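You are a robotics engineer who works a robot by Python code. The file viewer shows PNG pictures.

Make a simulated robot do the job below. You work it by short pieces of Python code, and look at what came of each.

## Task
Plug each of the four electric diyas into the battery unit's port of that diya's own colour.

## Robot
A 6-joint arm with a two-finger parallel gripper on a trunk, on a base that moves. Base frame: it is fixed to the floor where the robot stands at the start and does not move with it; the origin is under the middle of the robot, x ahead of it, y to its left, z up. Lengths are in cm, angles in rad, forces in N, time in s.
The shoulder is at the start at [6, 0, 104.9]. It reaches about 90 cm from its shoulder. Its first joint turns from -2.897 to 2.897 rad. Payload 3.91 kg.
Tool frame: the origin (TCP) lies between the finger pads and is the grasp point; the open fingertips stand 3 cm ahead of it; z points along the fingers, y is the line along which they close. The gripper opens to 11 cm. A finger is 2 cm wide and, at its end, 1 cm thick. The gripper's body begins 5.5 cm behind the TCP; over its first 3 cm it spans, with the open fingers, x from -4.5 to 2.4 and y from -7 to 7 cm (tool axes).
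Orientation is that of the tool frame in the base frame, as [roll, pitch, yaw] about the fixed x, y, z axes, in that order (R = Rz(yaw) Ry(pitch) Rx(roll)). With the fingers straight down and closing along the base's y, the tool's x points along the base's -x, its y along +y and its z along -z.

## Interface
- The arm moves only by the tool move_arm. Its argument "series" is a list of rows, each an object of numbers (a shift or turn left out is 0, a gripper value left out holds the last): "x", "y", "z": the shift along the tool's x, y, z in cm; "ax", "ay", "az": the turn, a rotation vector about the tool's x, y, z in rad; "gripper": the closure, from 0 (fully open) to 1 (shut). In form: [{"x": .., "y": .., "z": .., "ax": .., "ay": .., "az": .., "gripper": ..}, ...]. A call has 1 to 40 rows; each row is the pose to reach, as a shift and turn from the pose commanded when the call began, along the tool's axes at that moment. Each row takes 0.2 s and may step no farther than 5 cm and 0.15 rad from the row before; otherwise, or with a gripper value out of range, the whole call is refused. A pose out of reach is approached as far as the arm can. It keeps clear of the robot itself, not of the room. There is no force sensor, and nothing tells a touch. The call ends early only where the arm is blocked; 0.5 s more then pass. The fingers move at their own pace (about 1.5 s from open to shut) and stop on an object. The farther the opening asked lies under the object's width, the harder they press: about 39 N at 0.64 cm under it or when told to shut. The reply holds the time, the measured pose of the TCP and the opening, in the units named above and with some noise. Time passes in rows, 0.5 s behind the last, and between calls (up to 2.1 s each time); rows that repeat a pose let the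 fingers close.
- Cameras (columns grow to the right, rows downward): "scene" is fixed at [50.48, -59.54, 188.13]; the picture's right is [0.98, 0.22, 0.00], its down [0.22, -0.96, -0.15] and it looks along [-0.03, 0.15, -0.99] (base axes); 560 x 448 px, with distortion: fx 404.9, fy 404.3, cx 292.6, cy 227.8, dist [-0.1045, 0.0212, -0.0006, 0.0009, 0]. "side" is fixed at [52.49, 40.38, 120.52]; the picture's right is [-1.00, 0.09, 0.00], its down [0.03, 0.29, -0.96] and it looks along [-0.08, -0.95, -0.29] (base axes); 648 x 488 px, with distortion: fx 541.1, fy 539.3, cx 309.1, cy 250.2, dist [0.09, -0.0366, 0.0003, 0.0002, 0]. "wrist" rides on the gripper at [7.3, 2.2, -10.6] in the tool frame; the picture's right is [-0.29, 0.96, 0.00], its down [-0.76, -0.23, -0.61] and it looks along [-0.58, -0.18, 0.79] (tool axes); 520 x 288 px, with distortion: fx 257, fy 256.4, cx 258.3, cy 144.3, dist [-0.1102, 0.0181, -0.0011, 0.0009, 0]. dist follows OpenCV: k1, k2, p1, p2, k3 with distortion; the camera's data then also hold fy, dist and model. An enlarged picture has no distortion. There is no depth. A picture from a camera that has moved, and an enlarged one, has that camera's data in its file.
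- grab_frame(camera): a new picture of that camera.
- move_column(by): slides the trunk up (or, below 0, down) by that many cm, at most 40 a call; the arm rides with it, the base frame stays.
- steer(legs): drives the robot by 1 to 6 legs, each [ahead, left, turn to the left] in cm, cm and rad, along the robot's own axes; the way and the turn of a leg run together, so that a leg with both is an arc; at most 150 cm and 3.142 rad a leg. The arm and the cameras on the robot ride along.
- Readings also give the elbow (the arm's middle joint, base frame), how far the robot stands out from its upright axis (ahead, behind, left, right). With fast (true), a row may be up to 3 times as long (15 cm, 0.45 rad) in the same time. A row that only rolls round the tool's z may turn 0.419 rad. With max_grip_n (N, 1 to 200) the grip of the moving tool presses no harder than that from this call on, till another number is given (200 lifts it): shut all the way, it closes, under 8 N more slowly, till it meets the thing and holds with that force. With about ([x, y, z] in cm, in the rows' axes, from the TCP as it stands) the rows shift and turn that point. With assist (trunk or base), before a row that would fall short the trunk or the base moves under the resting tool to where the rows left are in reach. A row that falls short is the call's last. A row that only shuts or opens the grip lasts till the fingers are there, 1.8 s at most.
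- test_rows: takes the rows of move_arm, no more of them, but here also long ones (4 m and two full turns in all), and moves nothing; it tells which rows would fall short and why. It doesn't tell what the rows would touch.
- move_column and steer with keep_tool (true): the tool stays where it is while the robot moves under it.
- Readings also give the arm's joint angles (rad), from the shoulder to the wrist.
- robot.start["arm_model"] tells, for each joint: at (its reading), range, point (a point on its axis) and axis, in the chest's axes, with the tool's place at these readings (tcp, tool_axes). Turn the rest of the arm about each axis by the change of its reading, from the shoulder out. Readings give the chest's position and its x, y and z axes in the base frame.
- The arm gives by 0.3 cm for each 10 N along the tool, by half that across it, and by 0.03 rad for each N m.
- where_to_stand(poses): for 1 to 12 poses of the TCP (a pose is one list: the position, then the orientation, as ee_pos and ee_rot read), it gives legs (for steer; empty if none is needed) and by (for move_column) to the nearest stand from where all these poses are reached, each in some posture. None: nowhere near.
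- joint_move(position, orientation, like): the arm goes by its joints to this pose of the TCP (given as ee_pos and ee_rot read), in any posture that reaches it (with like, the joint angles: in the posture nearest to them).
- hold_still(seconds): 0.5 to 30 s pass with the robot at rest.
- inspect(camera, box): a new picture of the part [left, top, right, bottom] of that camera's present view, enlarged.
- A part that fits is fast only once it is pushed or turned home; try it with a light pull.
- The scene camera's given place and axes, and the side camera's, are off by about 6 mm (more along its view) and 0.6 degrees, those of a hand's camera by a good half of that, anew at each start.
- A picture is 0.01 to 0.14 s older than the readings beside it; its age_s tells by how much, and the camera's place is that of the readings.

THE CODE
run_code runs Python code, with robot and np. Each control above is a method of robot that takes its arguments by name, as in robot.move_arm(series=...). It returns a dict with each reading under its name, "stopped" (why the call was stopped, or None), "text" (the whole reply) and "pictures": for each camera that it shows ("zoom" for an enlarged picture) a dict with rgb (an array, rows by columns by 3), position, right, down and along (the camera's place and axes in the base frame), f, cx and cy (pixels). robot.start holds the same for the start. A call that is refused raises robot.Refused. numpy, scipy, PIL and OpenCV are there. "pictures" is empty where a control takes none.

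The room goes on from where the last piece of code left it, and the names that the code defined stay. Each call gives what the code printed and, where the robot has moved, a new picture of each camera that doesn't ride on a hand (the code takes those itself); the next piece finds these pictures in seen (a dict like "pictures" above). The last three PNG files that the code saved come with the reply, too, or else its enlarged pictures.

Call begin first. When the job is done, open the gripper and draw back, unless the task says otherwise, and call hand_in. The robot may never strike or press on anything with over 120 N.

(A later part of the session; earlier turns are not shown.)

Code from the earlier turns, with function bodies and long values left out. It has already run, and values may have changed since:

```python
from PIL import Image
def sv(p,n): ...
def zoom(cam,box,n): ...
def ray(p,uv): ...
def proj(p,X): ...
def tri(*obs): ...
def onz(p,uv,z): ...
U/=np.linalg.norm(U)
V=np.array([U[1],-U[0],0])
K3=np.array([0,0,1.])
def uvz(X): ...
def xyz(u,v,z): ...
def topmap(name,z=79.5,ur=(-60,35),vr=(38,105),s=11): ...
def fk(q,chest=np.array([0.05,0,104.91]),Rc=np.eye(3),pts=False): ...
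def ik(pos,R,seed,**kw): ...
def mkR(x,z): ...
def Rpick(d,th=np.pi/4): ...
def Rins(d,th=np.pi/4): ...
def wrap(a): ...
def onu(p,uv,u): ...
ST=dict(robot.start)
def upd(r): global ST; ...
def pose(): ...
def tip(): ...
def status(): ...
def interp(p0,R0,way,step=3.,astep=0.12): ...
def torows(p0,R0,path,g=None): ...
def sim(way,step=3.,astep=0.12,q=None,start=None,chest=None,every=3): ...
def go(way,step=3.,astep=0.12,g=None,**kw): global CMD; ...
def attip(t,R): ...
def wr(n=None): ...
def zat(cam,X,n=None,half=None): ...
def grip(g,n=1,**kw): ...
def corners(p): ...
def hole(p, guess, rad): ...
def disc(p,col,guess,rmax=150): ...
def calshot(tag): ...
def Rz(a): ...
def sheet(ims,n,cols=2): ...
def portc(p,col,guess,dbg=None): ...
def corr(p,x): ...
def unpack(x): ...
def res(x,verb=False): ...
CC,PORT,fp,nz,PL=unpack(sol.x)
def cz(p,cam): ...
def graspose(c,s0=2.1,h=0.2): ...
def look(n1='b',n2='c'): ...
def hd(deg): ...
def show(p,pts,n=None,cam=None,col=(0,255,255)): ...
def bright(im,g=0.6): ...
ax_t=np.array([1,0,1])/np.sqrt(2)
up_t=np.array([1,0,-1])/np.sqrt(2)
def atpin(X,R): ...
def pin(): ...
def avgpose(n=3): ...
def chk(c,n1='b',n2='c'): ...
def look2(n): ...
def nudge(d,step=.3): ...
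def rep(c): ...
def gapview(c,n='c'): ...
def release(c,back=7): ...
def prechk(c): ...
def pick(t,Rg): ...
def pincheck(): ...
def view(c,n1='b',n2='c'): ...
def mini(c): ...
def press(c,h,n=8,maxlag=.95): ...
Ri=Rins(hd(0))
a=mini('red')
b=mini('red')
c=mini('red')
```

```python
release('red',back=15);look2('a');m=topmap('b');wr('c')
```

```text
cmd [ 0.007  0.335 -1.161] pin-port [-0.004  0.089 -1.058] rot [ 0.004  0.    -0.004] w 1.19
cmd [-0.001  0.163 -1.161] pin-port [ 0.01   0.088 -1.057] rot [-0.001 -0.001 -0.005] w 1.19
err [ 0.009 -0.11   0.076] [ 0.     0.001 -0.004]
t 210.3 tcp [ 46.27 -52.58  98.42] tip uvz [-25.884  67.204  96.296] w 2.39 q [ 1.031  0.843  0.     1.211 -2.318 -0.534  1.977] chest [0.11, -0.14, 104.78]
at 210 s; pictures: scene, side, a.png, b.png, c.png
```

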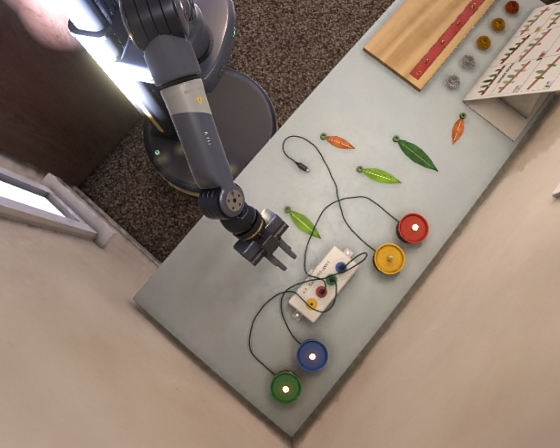

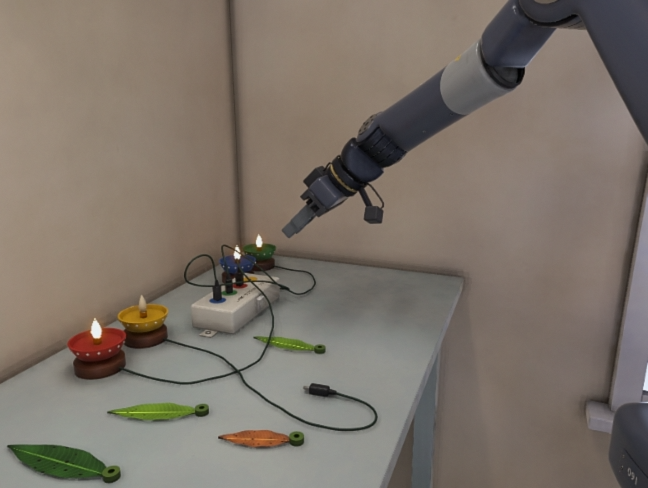

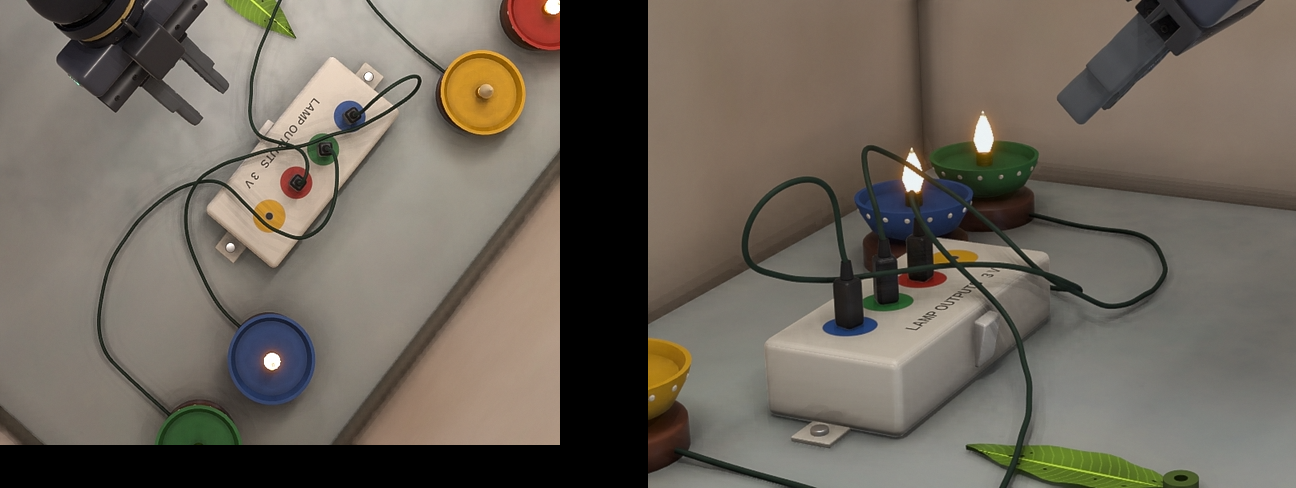

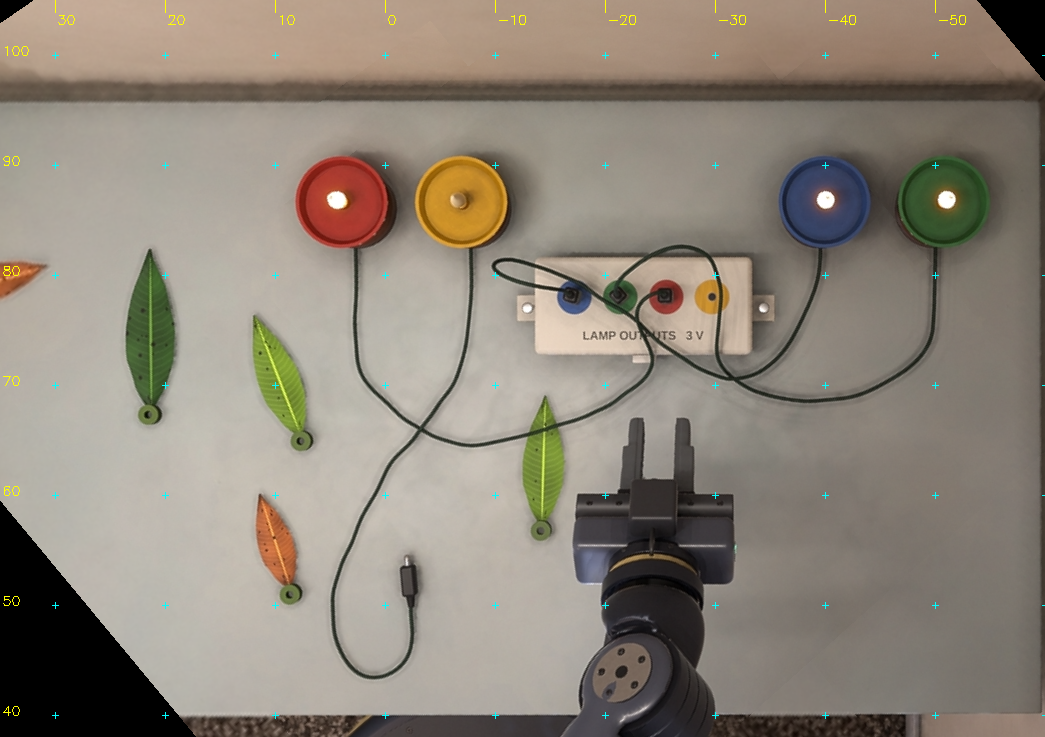

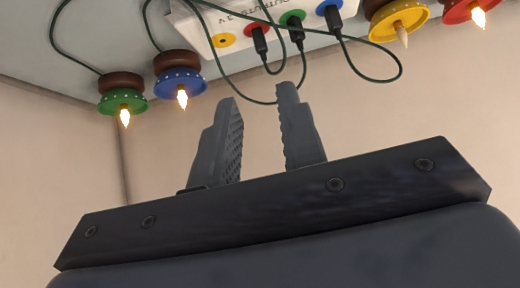

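```python
t,Rg=graspose('yellow');Ri=Rins(hd(0))
wayA=[attip(xyz(-20,60,98),Rins(V)@Rz(-np.pi/2)),attip(xyz(-12,56,92),Rg),attip(t+K3*7,Rg),attip(t+K3*4,Rg)]
wayB=[attip(t,Rg),attip(t+K3*8,Rg),attip(xyz(-10,56,96),Rg),attip(xyz(-16,59,98),Rg@Rz(np.pi/2)),attip(xyz(-27,65,95),Ri),atpin(PORT['yellow']+K3*5-U*4,Ri),atpin(PORT['yellow']-K3*2,Ri)]
for dz in (-6,):
    print(dz);sim(wayA+wayB,chest=np.array(ST['chest position'])+K3*dz,every=3)
```

```text
-6
0 [ 1.033  0.739  0.     1.192 -2.449 -0.626  2.022] wrist [-25.398  50.1   113.062] 
3 [ 1.029  0.685  0.     1.272 -2.427 -0.604  1.659] wrist [-24.149  48.547 113.418] 
6 [ 1.024  0.632  0.     1.347 -2.406 -0.584  1.299] wrist [-22.902  46.996 113.776] 
9 [ 1.019  0.58   0.     1.419 -2.387 -0.567  0.943] wrist [-21.658  45.449 114.137] 
12 [ 1.013  0.529  0.     1.488 -2.371 -0.551  0.59 ] wrist [-20.415  43.905 114.503] 
15 [ 1.     0.501  0.     1.56  -2.306 -0.518  0.18 ] wrist [-19.063  42.722 113.667] 
18 [ 0.983  0.489  0.     1.628 -2.212 -0.483 -0.262] wrist [-17.705  41.782 112.288] 
21 [ 0.965  0.481  0.     1.69  -2.121 -0.456 -0.702] wrist [-16.371  40.927 110.987] 
24 [ 0.944  0.475  0.     1.746 -2.037 -0.432 -1.133] wrist [-15.02   40.157 109.765] 
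27 [ 0.919  0.472  0.     1.798 -1.961 -0.408 -1.554] wrist [-13.613  39.46  108.616] 
30 [ 0.755  0.45   0.     1.977 -1.449 -0.269 -1.973] wrist [ -6.532  37.092 105.522] 
33 [ 0.69   0.603  0.     2.042 -0.713 -0.343 -2.685] wrist [-4.17  36.3   99.488] 
36 [ 0.69   0.501  0.     2.034 -0.974 -0.27  -2.412] wrist [ -4.171  36.301 102.823] 
39 [ 0.787  0.386  0.     1.911 -1.902 -0.305 -1.525] wrist [ -7.891  37.883 109.055] 
42 [ 0.878  0.38   0.     1.77  -2.206 -0.439 -1.148] wrist [-12.039  39.676 112.761] 
45 [ 0.902  0.398  0.     1.729 -2.232 -0.469 -0.796] wrist [-13.324  40.321 113.191] 
48 [ 0.925  0.417  0.     1.686 -2.256 -0.499 -0.445] wrist [-14.609  40.965 113.621] 
51 [ 0.946  0.437  0.     1.641 -2.279 -0.529 -0.095] wrist [-15.895  41.61  114.051] 
54 [ 0.967  0.458  0.     1.596 -2.3   -0.559  0.255] wrist [-17.182  42.254 114.481] 
57 [ 0.993  0.504  0.     1.541 -2.293 -0.572  0.58 ] wrist [-18.988  43.211 114.097] 
60 [ 1.018  0.562  0.     1.476 -2.288 -0.577  0.912] wrist [-21.001  44.382 113.363] 
63 [ 1.04   0.621  0.     1.403 -2.302 -0.585  1.266] wrist [-22.981  45.635 112.707] 
66 [ 1.059  0.681  0.     1.322 -2.334 -0.599  1.639] wrist [-24.971  46.973 112.13 ] 
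69 [ 1.077  0.744  0.     1.231 -2.378 -0.623  2.026] wrist [-27.01   48.39  111.624] 
72 [ 1.061  1.     0.     0.822 -2.51  -0.73   2.201] wrist [-31.132  56.049 109.692] 
75 [ 1.035  1.217  0.     0.507 -2.584 -0.797  2.31 ] wrist [-32.546  61.155 106.07 ] 
77 [ 1.     1.222  0.     0.643 -2.52  -0.661  2.235] wrist [-29.88   61.155 101.403] 
max joint step 0.3497807635622132
at 210 s; pictures: none, as the robot has not moved
```

```python
go([attip(xyz(-24,63,100),Rins(V))],step=2)
r=upd(robot.move_column(by=-6,keep_tool=True));CMD=None;status()
go(wayA[:2],step=2,astep=.11,g=.76);go(wayA[2:],step=1.2);status();pp=prechk('yellow')
```

```text
err [0.212 0.037 0.009] [ 0.     0.001 -0.004]
t 213.6 tcp [ 43.51 -48.91 102.19] tip uvz [-23.865  63.079 100.066] w 2.39 q [ 1.042  0.602  0.     1.309 -2.459 -0.648  2.142] chest [0.03, -0.05, 99.08]
err [-0.058 -0.027 -0.061] [0.001 0.001 0.004]
err [-0.002 -0.124 -0.039] [0.002 0.001 0.001]
t 223.3 tcp [ 43.85 -25.42  86.96] tip uvz [-2.555 52.718 84.836] w 2.67 q [ 0.693  0.55   0.     2.037 -0.853 -0.304 -2.543] chest [0.04, -0.0, 99.08]
[[244.038  60.964]
 [281.58  226.826]] [[247.962 296.526]
 [443.361 326.699]] [[320.971 247.481]
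 [238.646 193.754]]
at 223 s; pictures: scene, side, a.png, b.png, c.png
```

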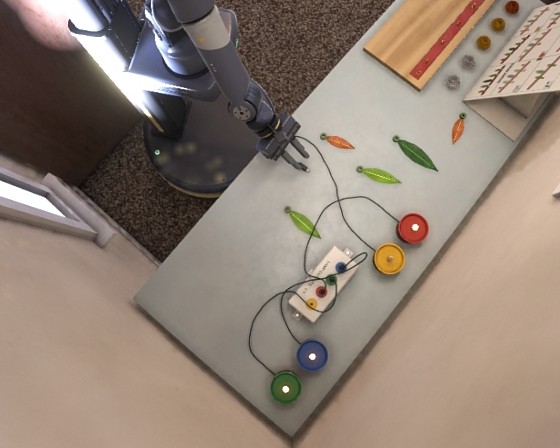

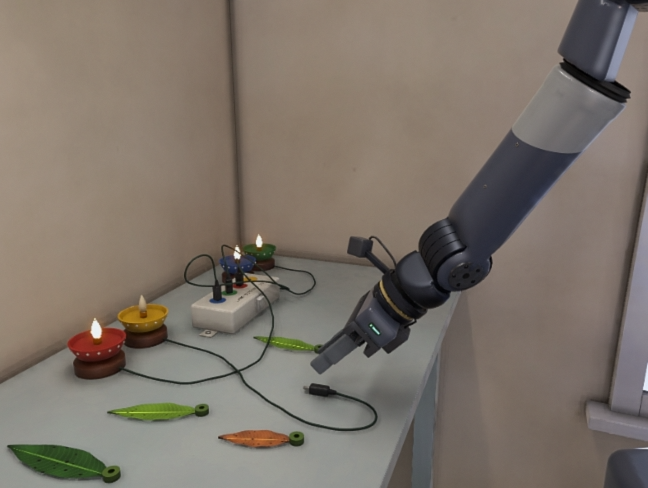

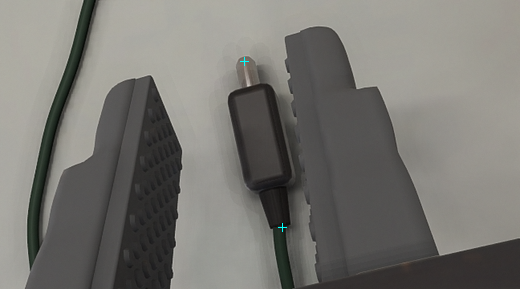

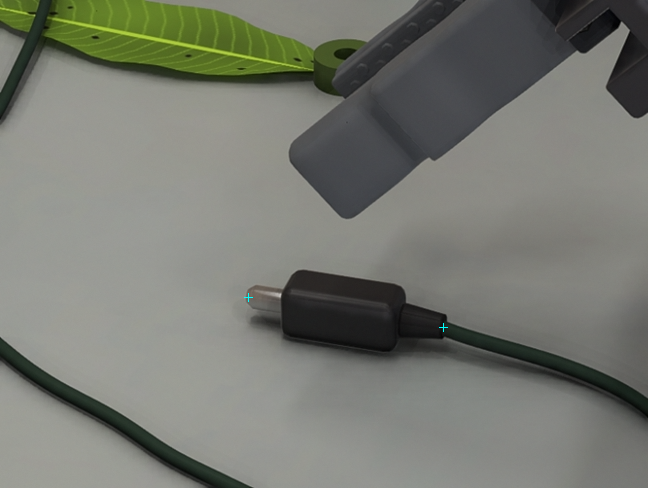

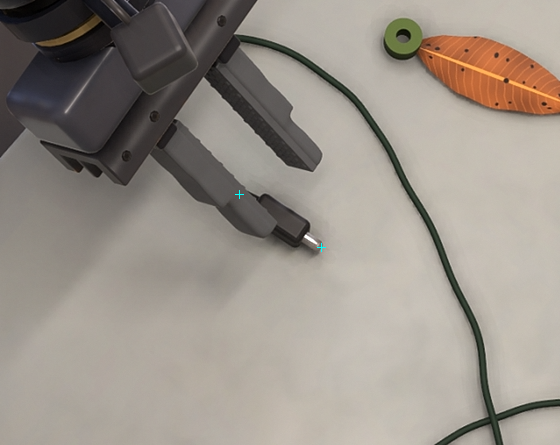

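```python
pick(t,Rg)
go([attip(t+K3*8,Rg),attip(xyz(-8,55,96),Rg)],step=1.);status()
pb=zat('wrist',tip(),'a',half=90);look('b')
go([attip(xyz(-14,58,98),Rg@Rz(np.pi/2))],step=1.2,astep=.1);status();look('c')
```

```text
err [ 0.078 -0.12   0.021] [ 0.003 -0.001  0.007]
err [-0.146 -0.119  0.001] [ 0.003 -0.001  0.003]
e [0.126 0.13  0.   ]
t 227.2 tcp [ 43.92 -25.52  83.04] tip uvz [-2.605 52.827 80.918] w 1.18 q [ 0.693  0.675  0.     2.037 -0.623 -0.398 -2.787] chest [0.05, -0.01, 99.08]
err [ 0.06  -0.156  0.041] [ 0.003 -0.001  0.003]
err [-0.091 -0.227  0.229] [ 0.003 -0.001  0.003]
t 231.8 tcp [ 43.17 -31.28  98.35] tip uvz [-8.078 54.771 96.228] w 1.18 q [ 0.833  0.339  0.     1.84  -2.182 -0.398 -1.26 ] chest [0.02, -0.0, 99.08]
err [-0.047  0.018 -0.091] [-0.003 -0.003  0.002]
t 235.5 tcp [ 43.36 -38.06 100.03] tip uvz [-14.046  58.026  97.918] w 1.18 q [ 0.941  0.429  0.     1.646 -2.281 -0.527  0.356] chest [0.03, -0.02, 99.08]
at 235 s; pictures: scene, side, a.png, b.png, c.png
```

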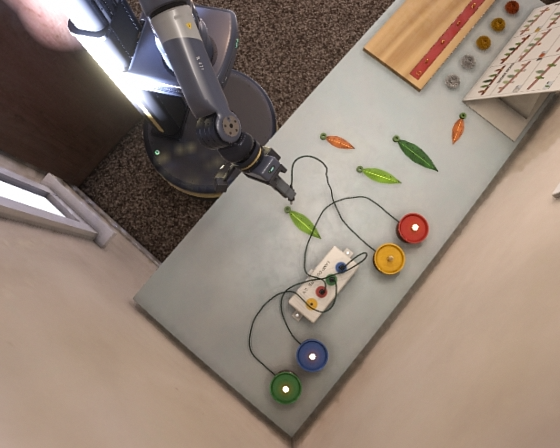

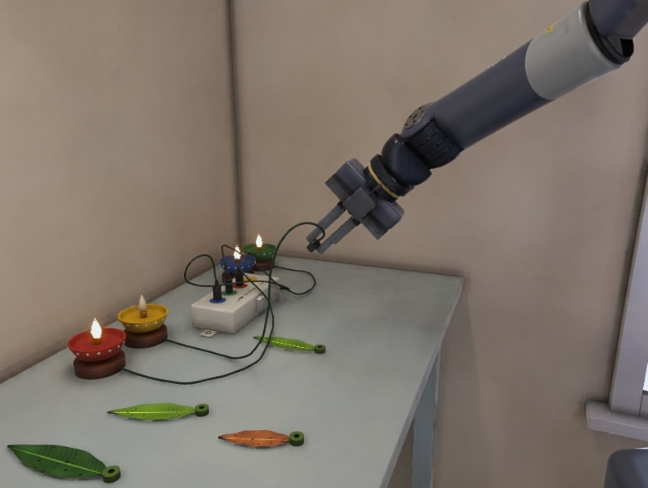

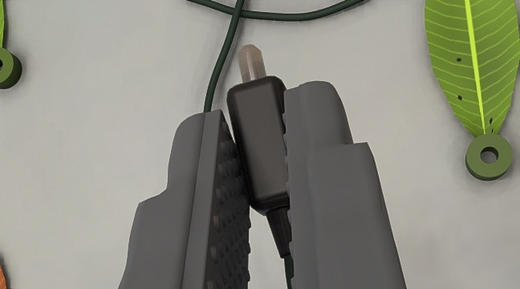

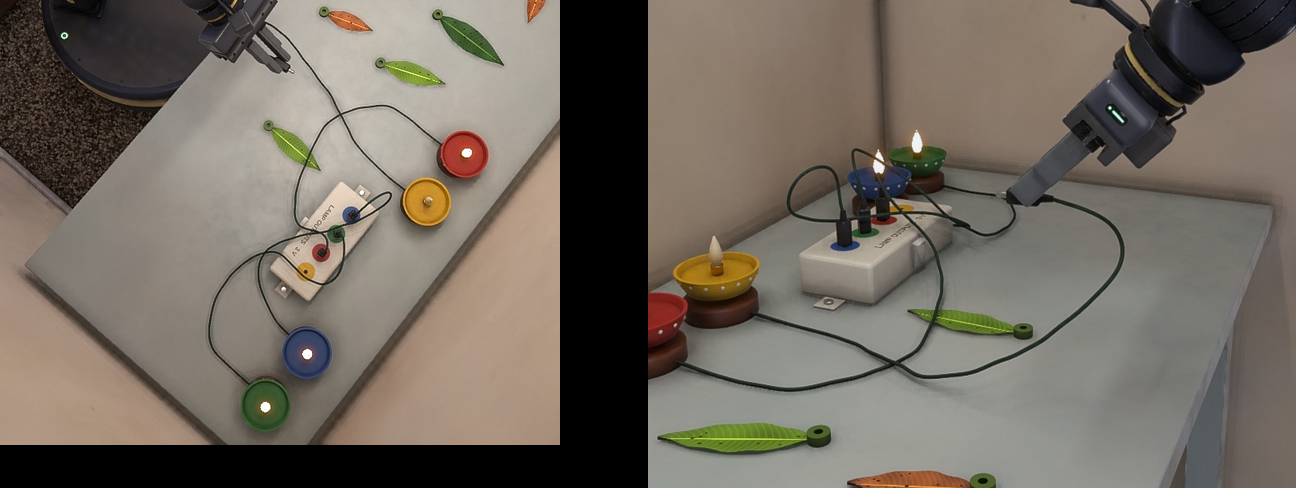

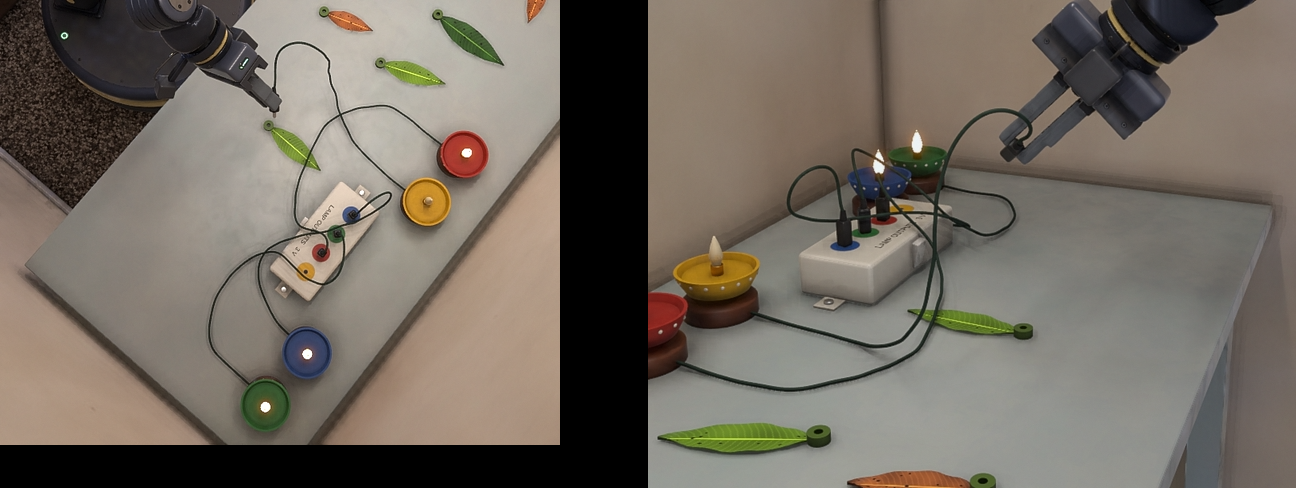

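```python
go([attip(xyz(-30,64,95),Ri)],step=1.2,astep=.09);status();look('a');pincheck()
```

```text
err [ 0.07   0.087 -0.031] [ 0.001 -0.002  0.003]
t 239.7 tcp [ 41.65 -54.78  97.09] tip uvz [-29.92   64.091  94.972] w 1.18 q [ 1.131  0.775  0.     1.185 -2.361 -0.67   1.979] chest [0.03, -0.07, 99.08]
[[254.812  82.963]
 [269.248 146.656]
 [325.049 392.847]] [[341.713 319.916]
 [341.784 288.886]
 [342.05  172.521]]
at 240 s; pictures: scene, side, a.png, b.png, c.png
```

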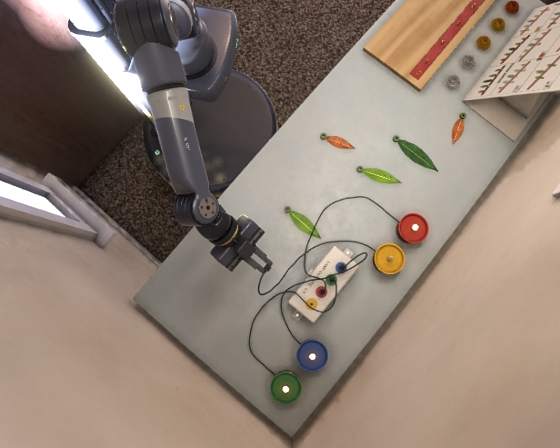

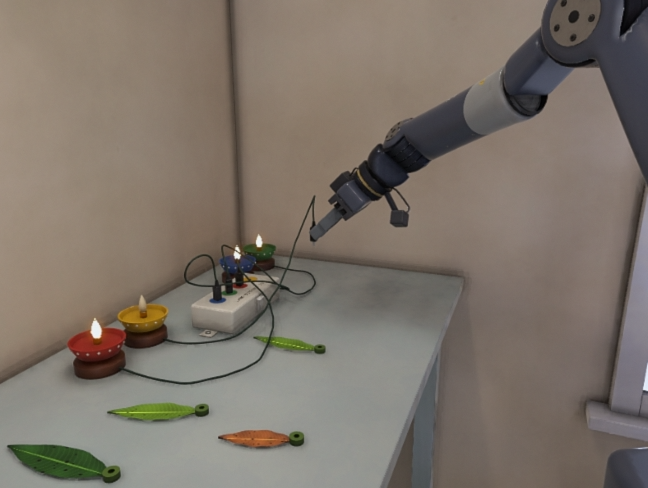

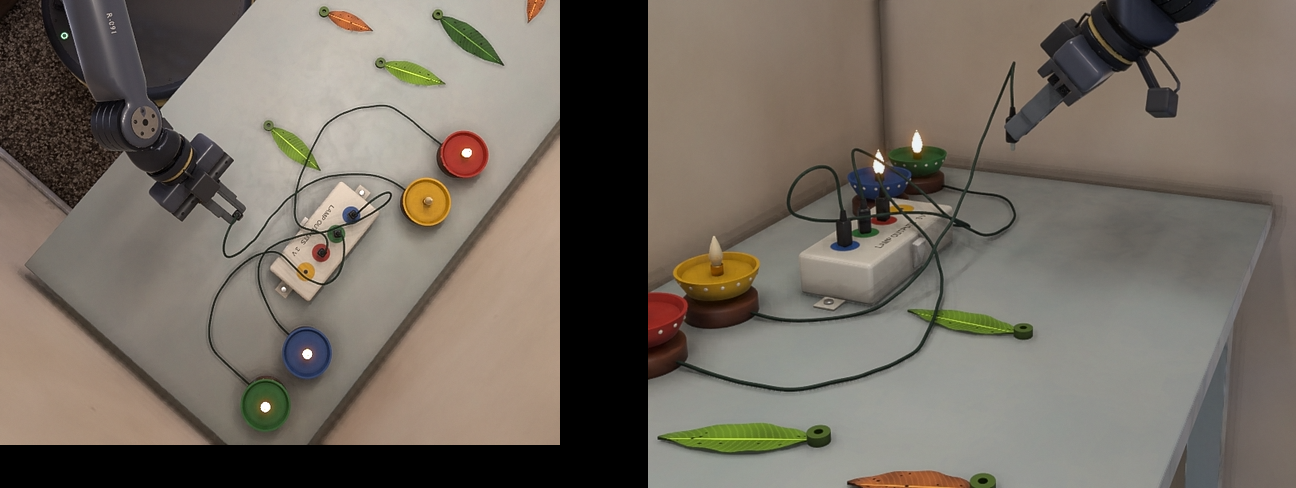

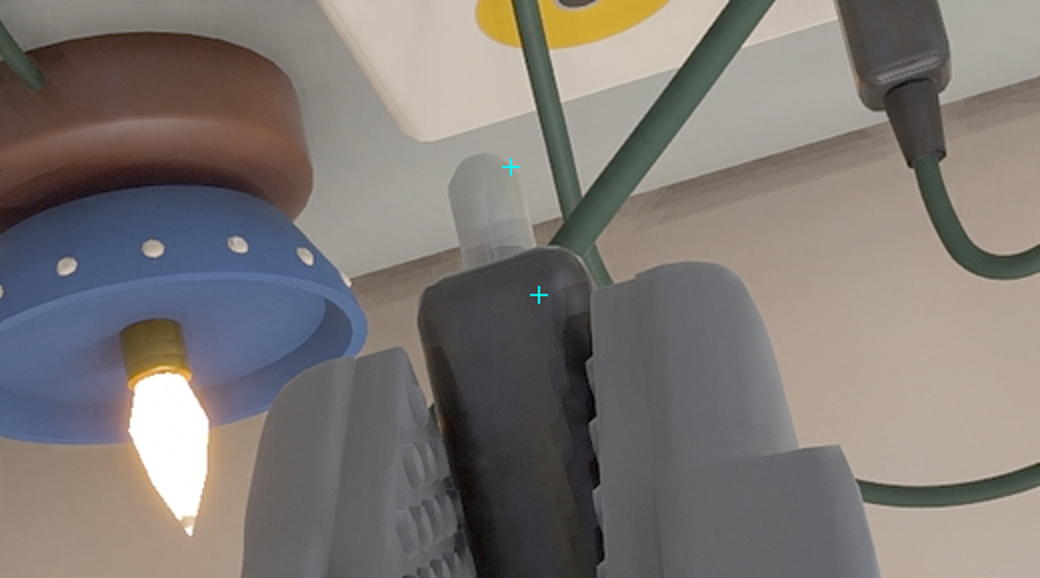

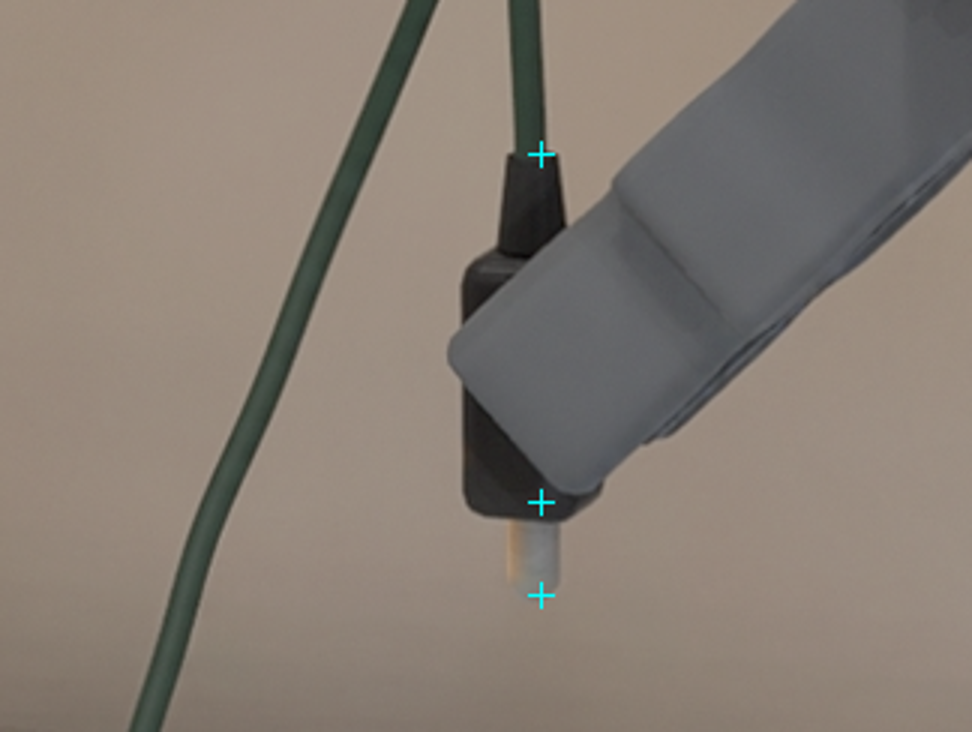

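```python
pin_t=np.array([0,0,3])+2.25*ax_t-0.23*up_t
Y=PORT['yellow']
way=[atpin(Y+K3*5.5-V*6-U*3.6,Ri),atpin(Y+K3*3.5-V*.5-U*3.6,Ri),atpin(Y+K3*1.2-V*.5-U*3.6,Ri)]
sim(way,every=8)
go(way,step=.9);status();look2('a');wr('b');p=zat('side',pin(),'c')
```

```text
0 [ 1.121  0.856  0.     1.069 -2.396 -0.688  2.029] wrist [-31.167  50.001 110.681] 
5 [ 1.051  1.242  0.     0.51  -2.558 -0.782  2.27 ] wrist [-33.48   60.595 104.603] 
max joint step 0.16729977596310386
err [0.133 0.074 0.011] [-0.    -0.002  0.004]
t 244.8 tcp [ 51.86 -63.8   90.11] tip uvz [-33.329  77.281  87.992] w 1.18 q [ 1.049  1.237  0.     0.518 -2.553 -0.778  2.264] chest [0.06, -0.09, 99.08]
at 245 s; pictures: scene, side, a.png, b.png, c.png
```

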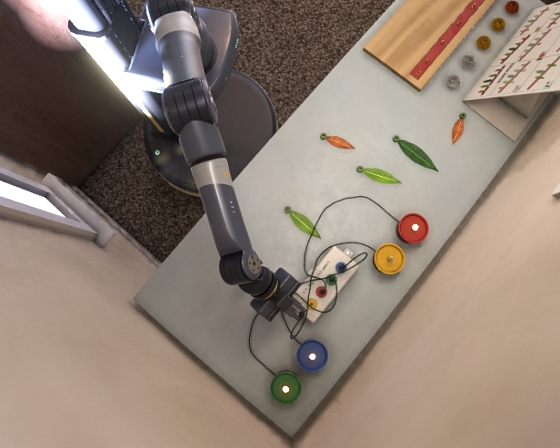

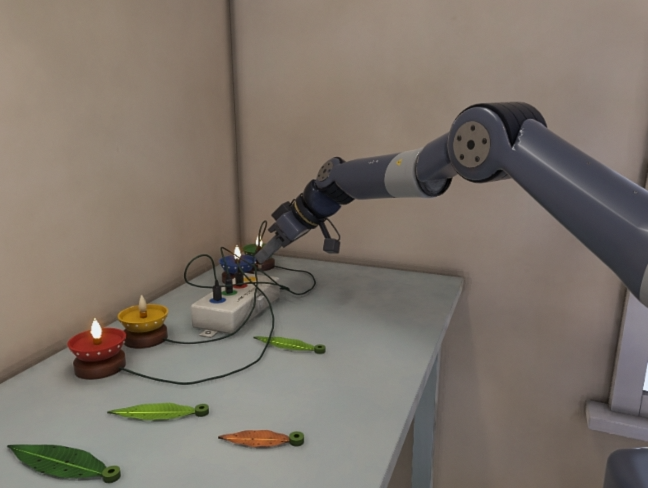

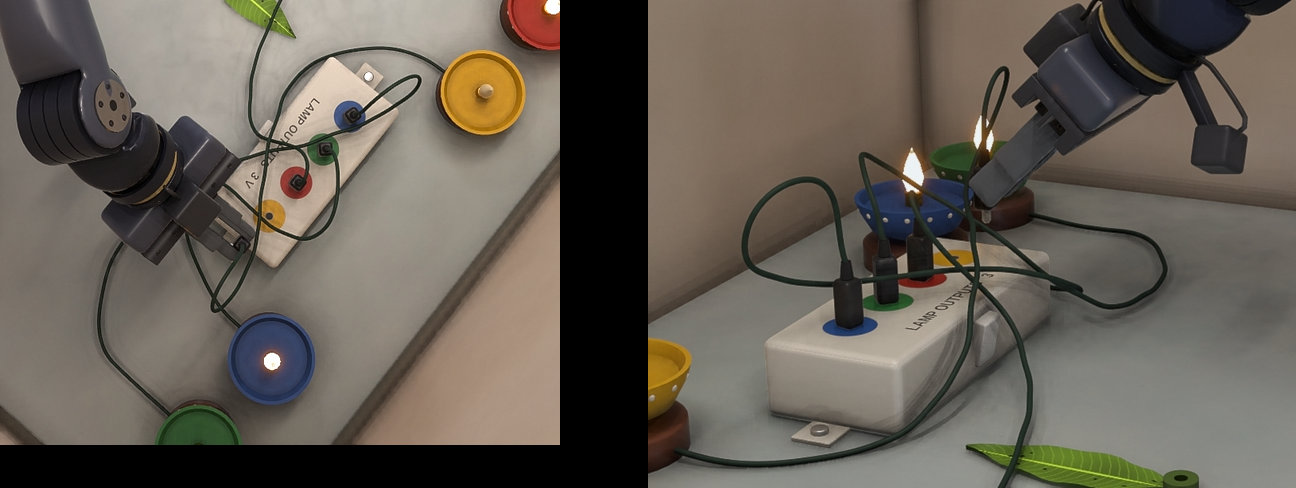

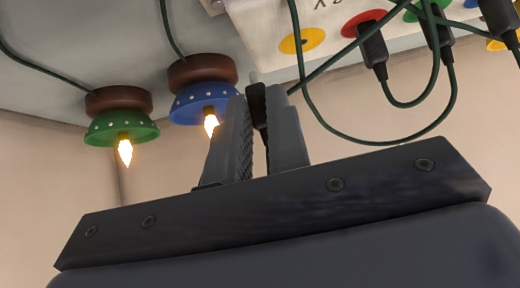

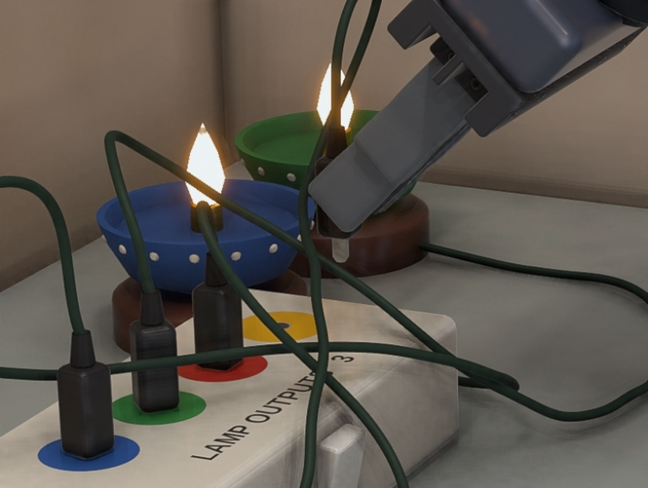

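```python
way=[atpin(Y+K3*.45-V*.5-U*3.6,Ri),atpin(Y+K3*.45+V*1.4-U*3.5,Ri),atpin(Y+K3*.45+V*1.3+U*.4,Ri),atpin(Y+K3*.45+V*.1,Ri)]
go(way,step=.45);rep('yellow');look2('a');pw=zat('wrist',Y,half=90);Image.fromarray(bright(pw['rgb'],.75)).resize((1040,578),Image.BICUBIC).save('b.png');p=zat('side',pin(),'c')
```

```text
err [ 0.087 -0.046  0.021] [-0.    -0.002  0.004]
cmd [-0.    0.1   0.45] pin-port [0.101 0.061 0.465] rot [0.    0.    0.003] w 1.18
at 250 s; pictures: scene, side, a.png, b.png, c.png
```

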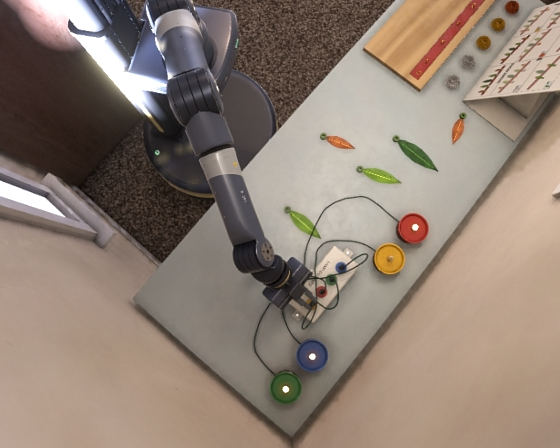

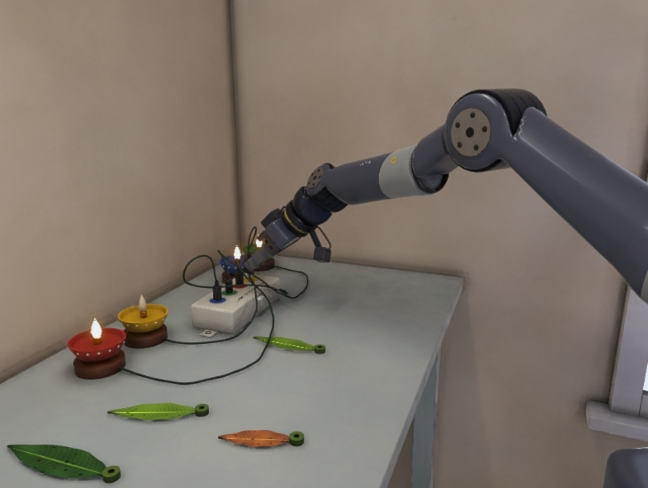

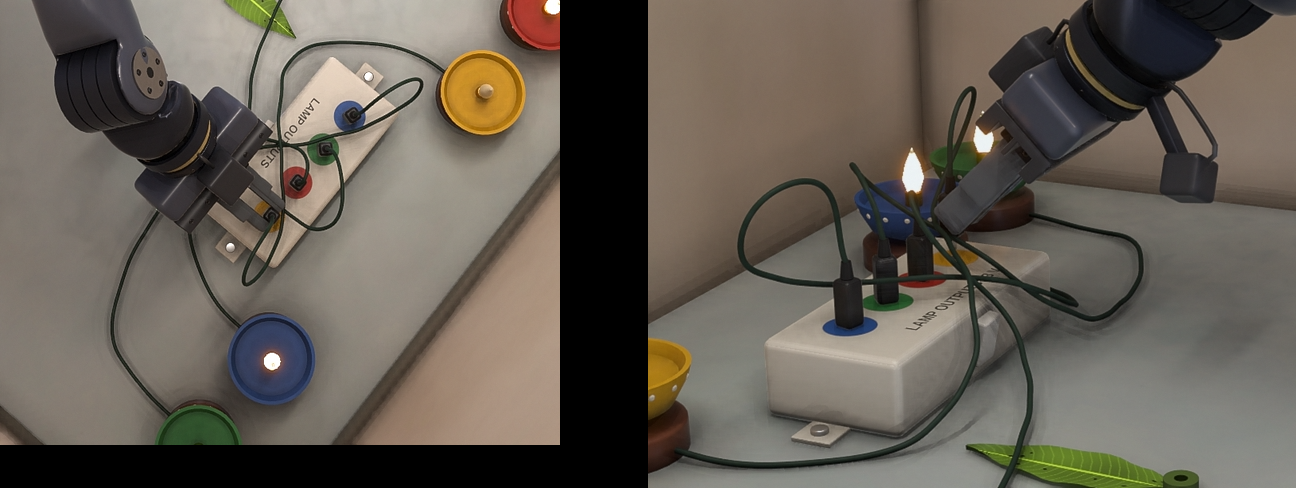

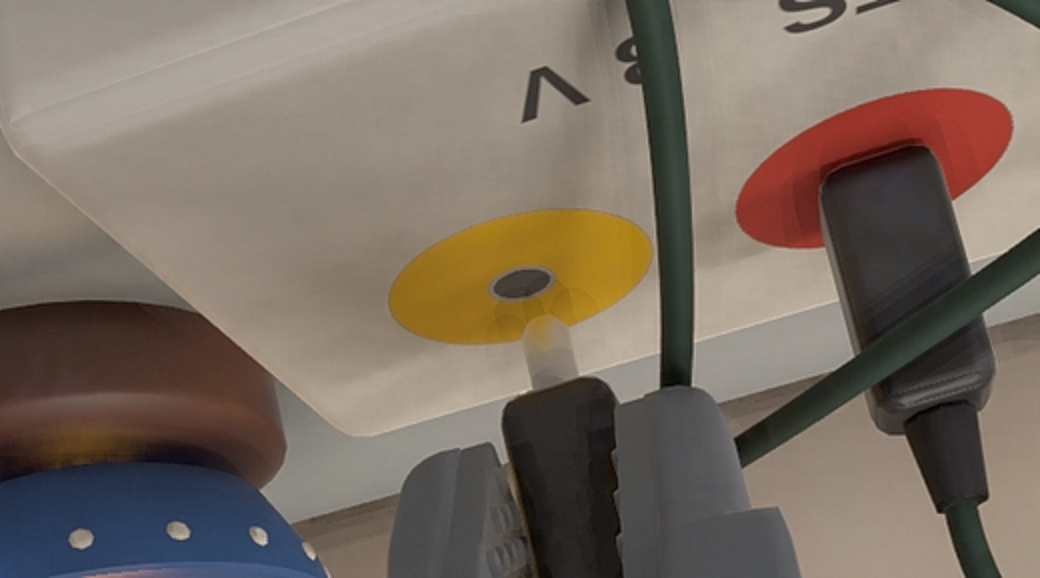

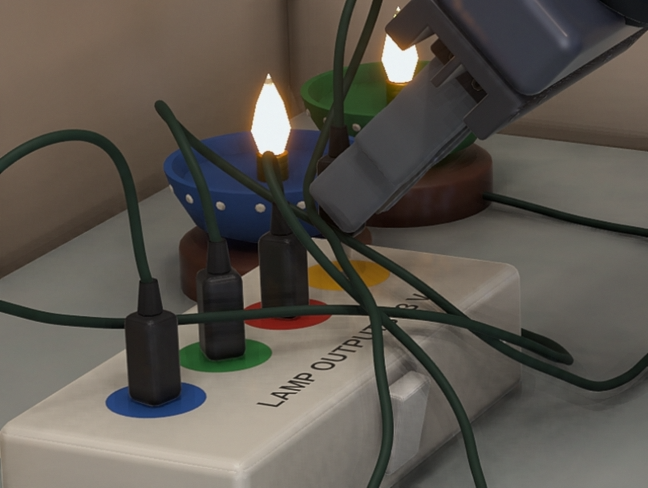

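```python
nudge(-U*.14-K3*.15,.15);rep('yellow');pw,ps=view('yellow')
P,R=pose();p=zat('scene',pin()+K3*3);tl=pin()+K3*4.75;im=show(p,[Y+K3*5.0],cam='scene');x,y=proj(cz(p,'scene'),Y+K3*5.)[0].astype(int)
Image.fromarray(bright(im[y-70:y+70,x-90:x+90],.7)).resize((900,700),Image.BICUBIC).save('a.png')
```

```text
cmd [-0.14  0.1   0.3 ] pin-port [ 0.052 -0.032  0.27 ] rot [0.    0.    0.003] w 1.18
at 252 s; pictures: scene, side, b.png, c.png, a.png
```

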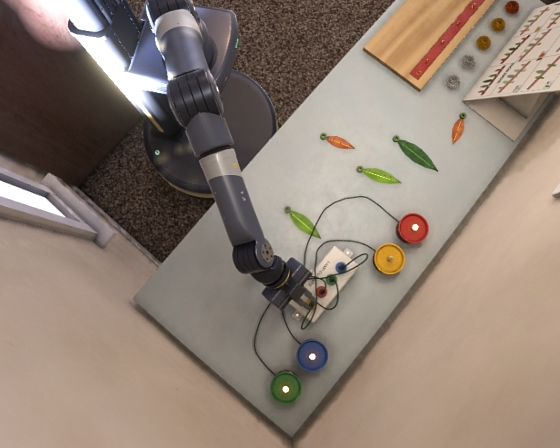

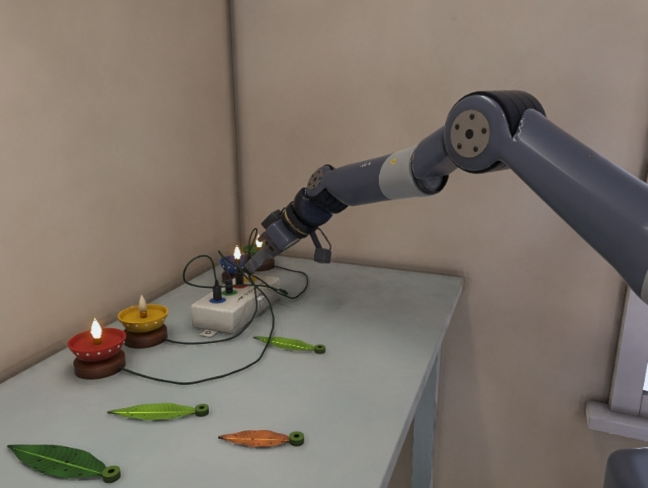

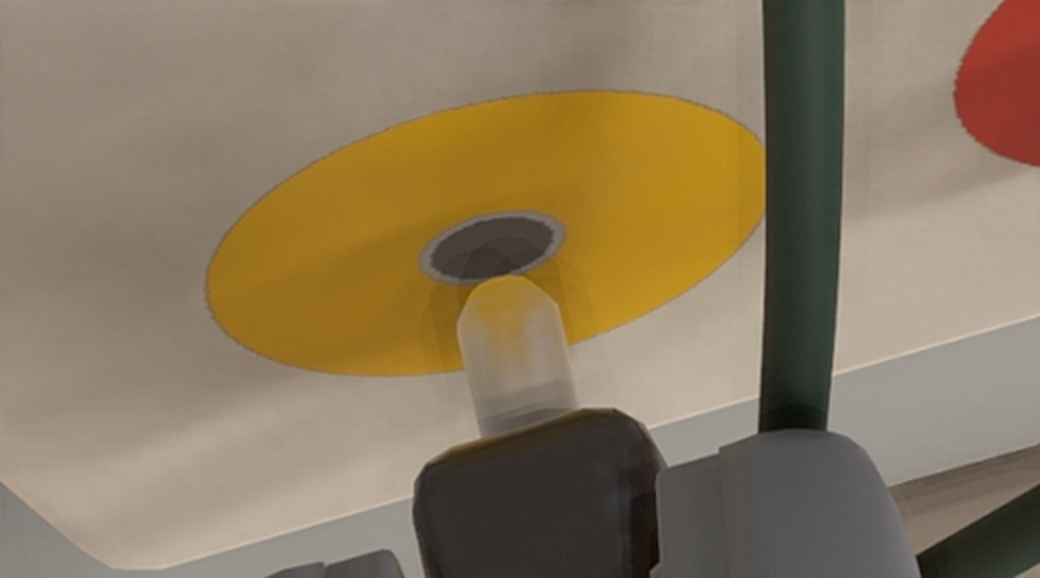

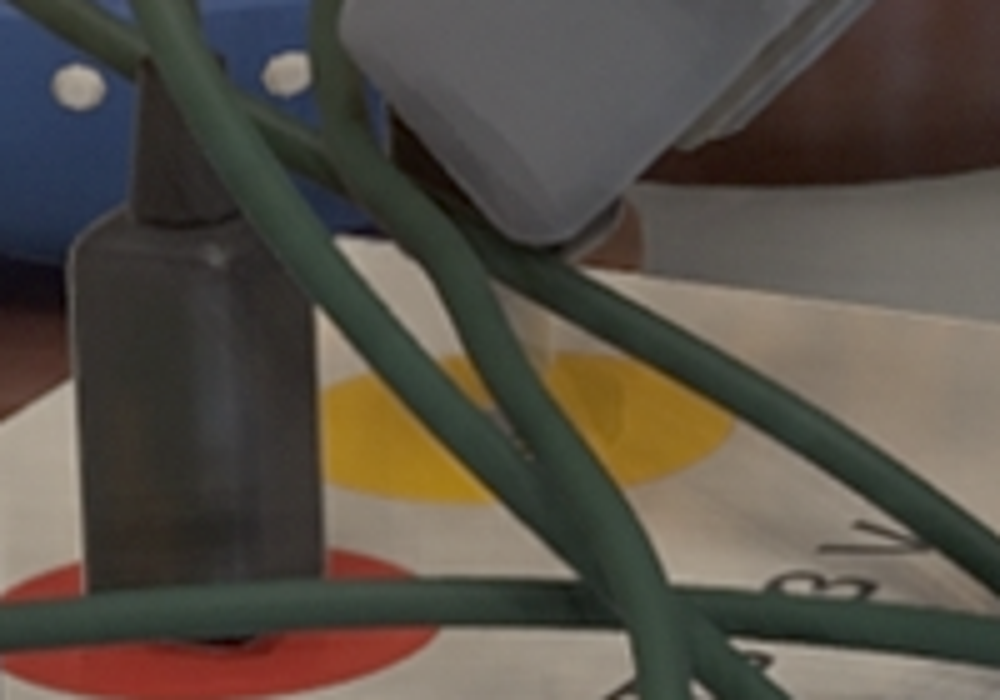

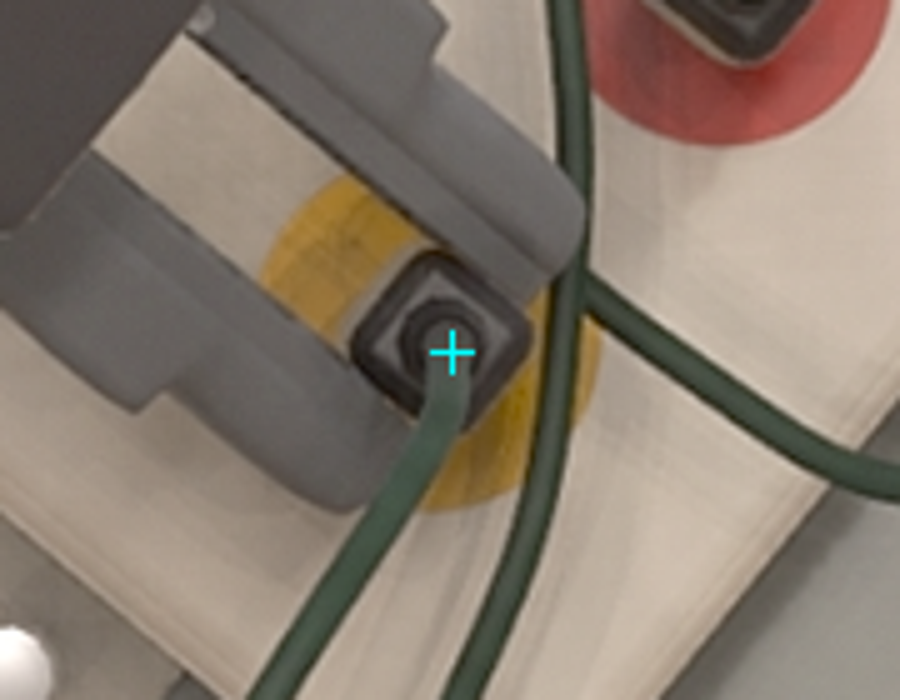

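```python
nudge(V*.06-K3*.3,.2);rep('yellow');a=mini('yellow')
nudge(-K3*.3,.2);rep('yellow');b=mini('yellow')
nudge(-K3*.3,.2);rep('yellow');c=mini('yellow');sheet([a,b,c],'a');pw,ps=view('yellow')
```

```text
cmd [-0.14  0.16  0.  ] pin-port [0.055 0.03  0.037] rot [-0.003  0.     0.003] w 1.18
cmd [-0.14  0.16 -0.3 ] pin-port [ 0.03   0.052 -0.173] rot [-0.005  0.     0.004] w 1.18
cmd [-0.14  0.16 -0.6 ] pin-port [ 0.041  0.195 -0.388] rot [-0.005 -0.     0.003] w 1.18
at 257 s; pictures: scene, side, a.png, b.png, c.png
```

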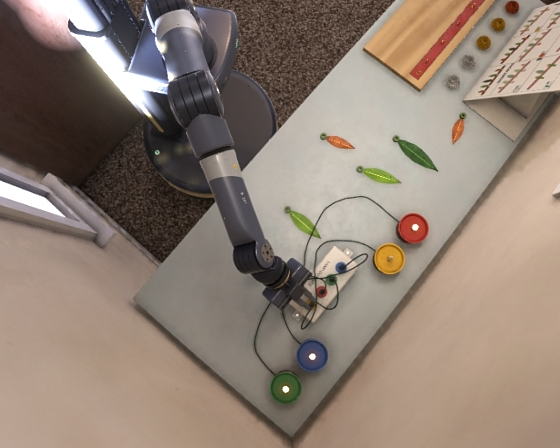

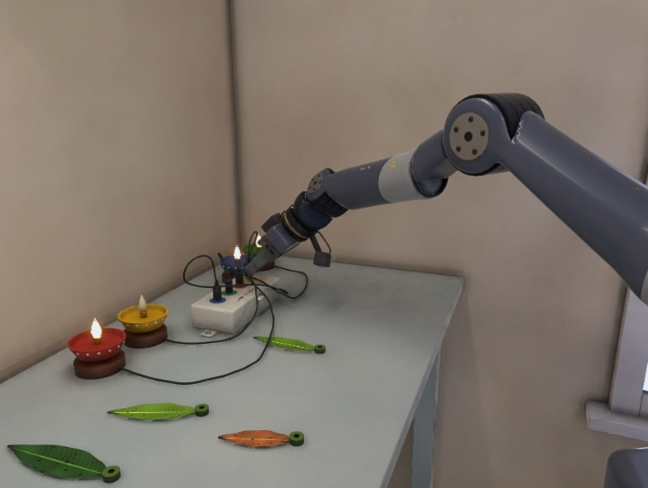

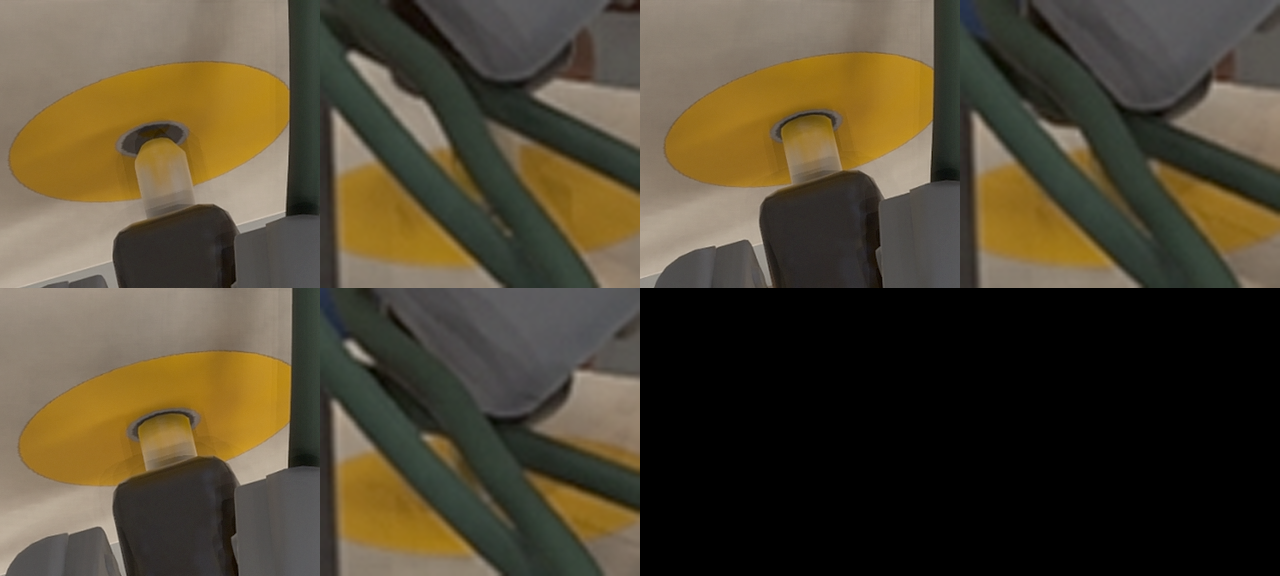

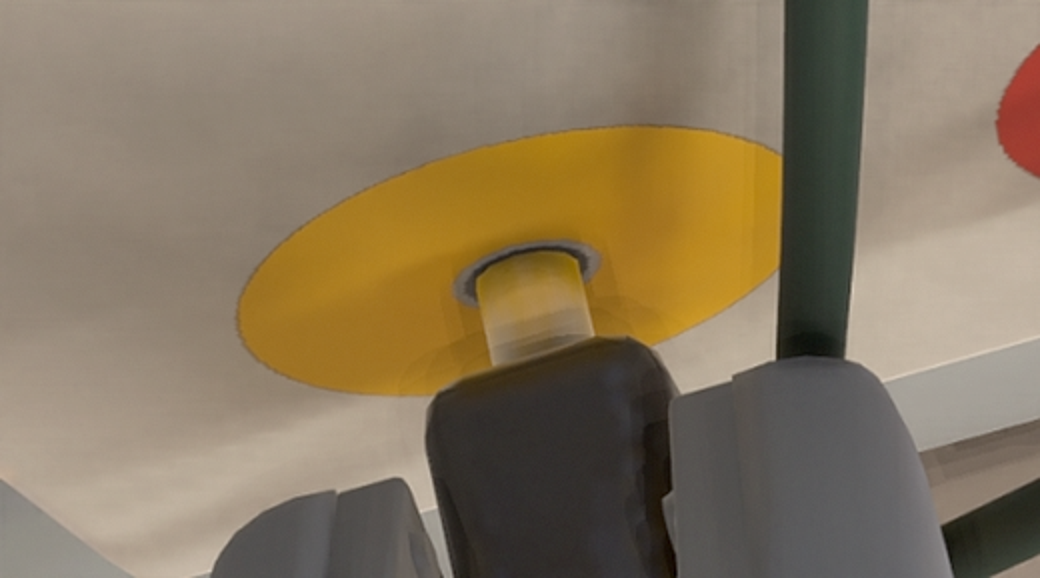

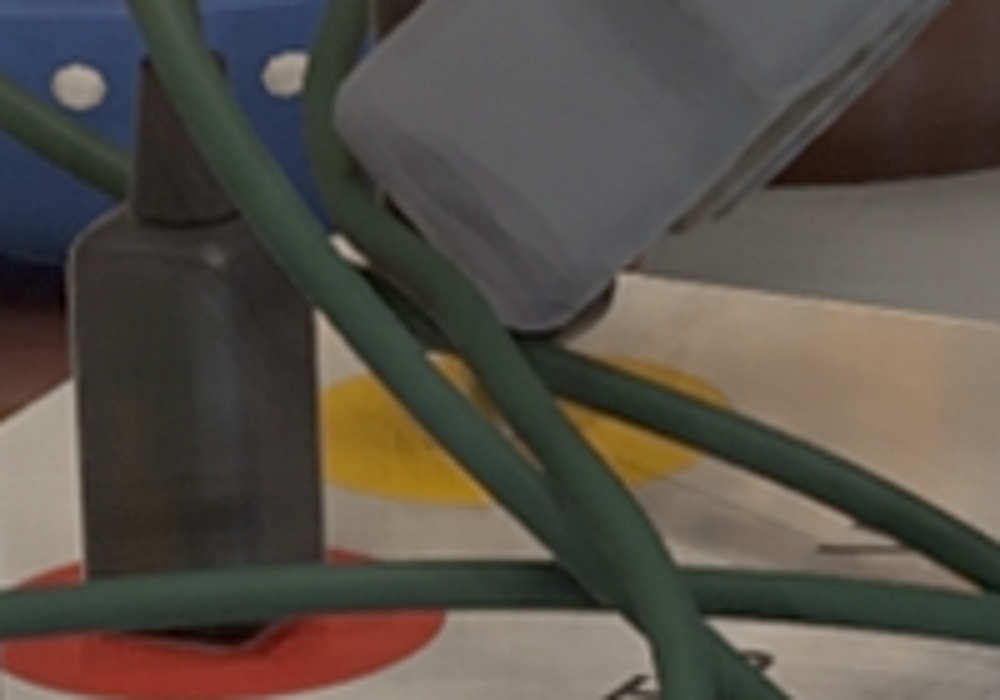

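```python
nudge(U*.06-V*.04)
press('yellow',0,n=7,maxlag=.88);view('yellow');look2('a')
```

```text
cmd [-0.08   0.155 -0.8  ] pin-port [ 0.086  0.042 -0.449] rot [-0.009  0.001  0.003] w 1.18
cmd [-0.08  0.19 -1.  ] pin-port [-0.066 -0.001 -0.529] rot [-0.009  0.002  0.004] w 1.18
cmd [-0.08   0.225 -1.2  ] pin-port [-0.013  0.07  -0.761] rot [-0.01  -0.001  0.003] w 1.18
cmd [-0.08  0.26 -1.4 ] pin-port [ 0.001  0.079 -0.748] rot [-0.005  0.     0.005] w 1.18
cmd [-0.08   0.295 -1.6  ] pin-port [-0.083  0.062 -0.981] rot [-0.008 -0.     0.001] w 1.18
cmd [-0.08  0.33 -1.8 ] pin-port [-0.07   0.061 -0.986] rot [-0.01  -0.002  0.001] w 1.18
cmd [-0.08   0.365 -2.   ] pin-port [-0.084  0.079 -0.977] rot [-0.014 -0.004 -0.001] w 1.18
at 268 s; pictures: scene, side, b.png, c.png, a.png
```

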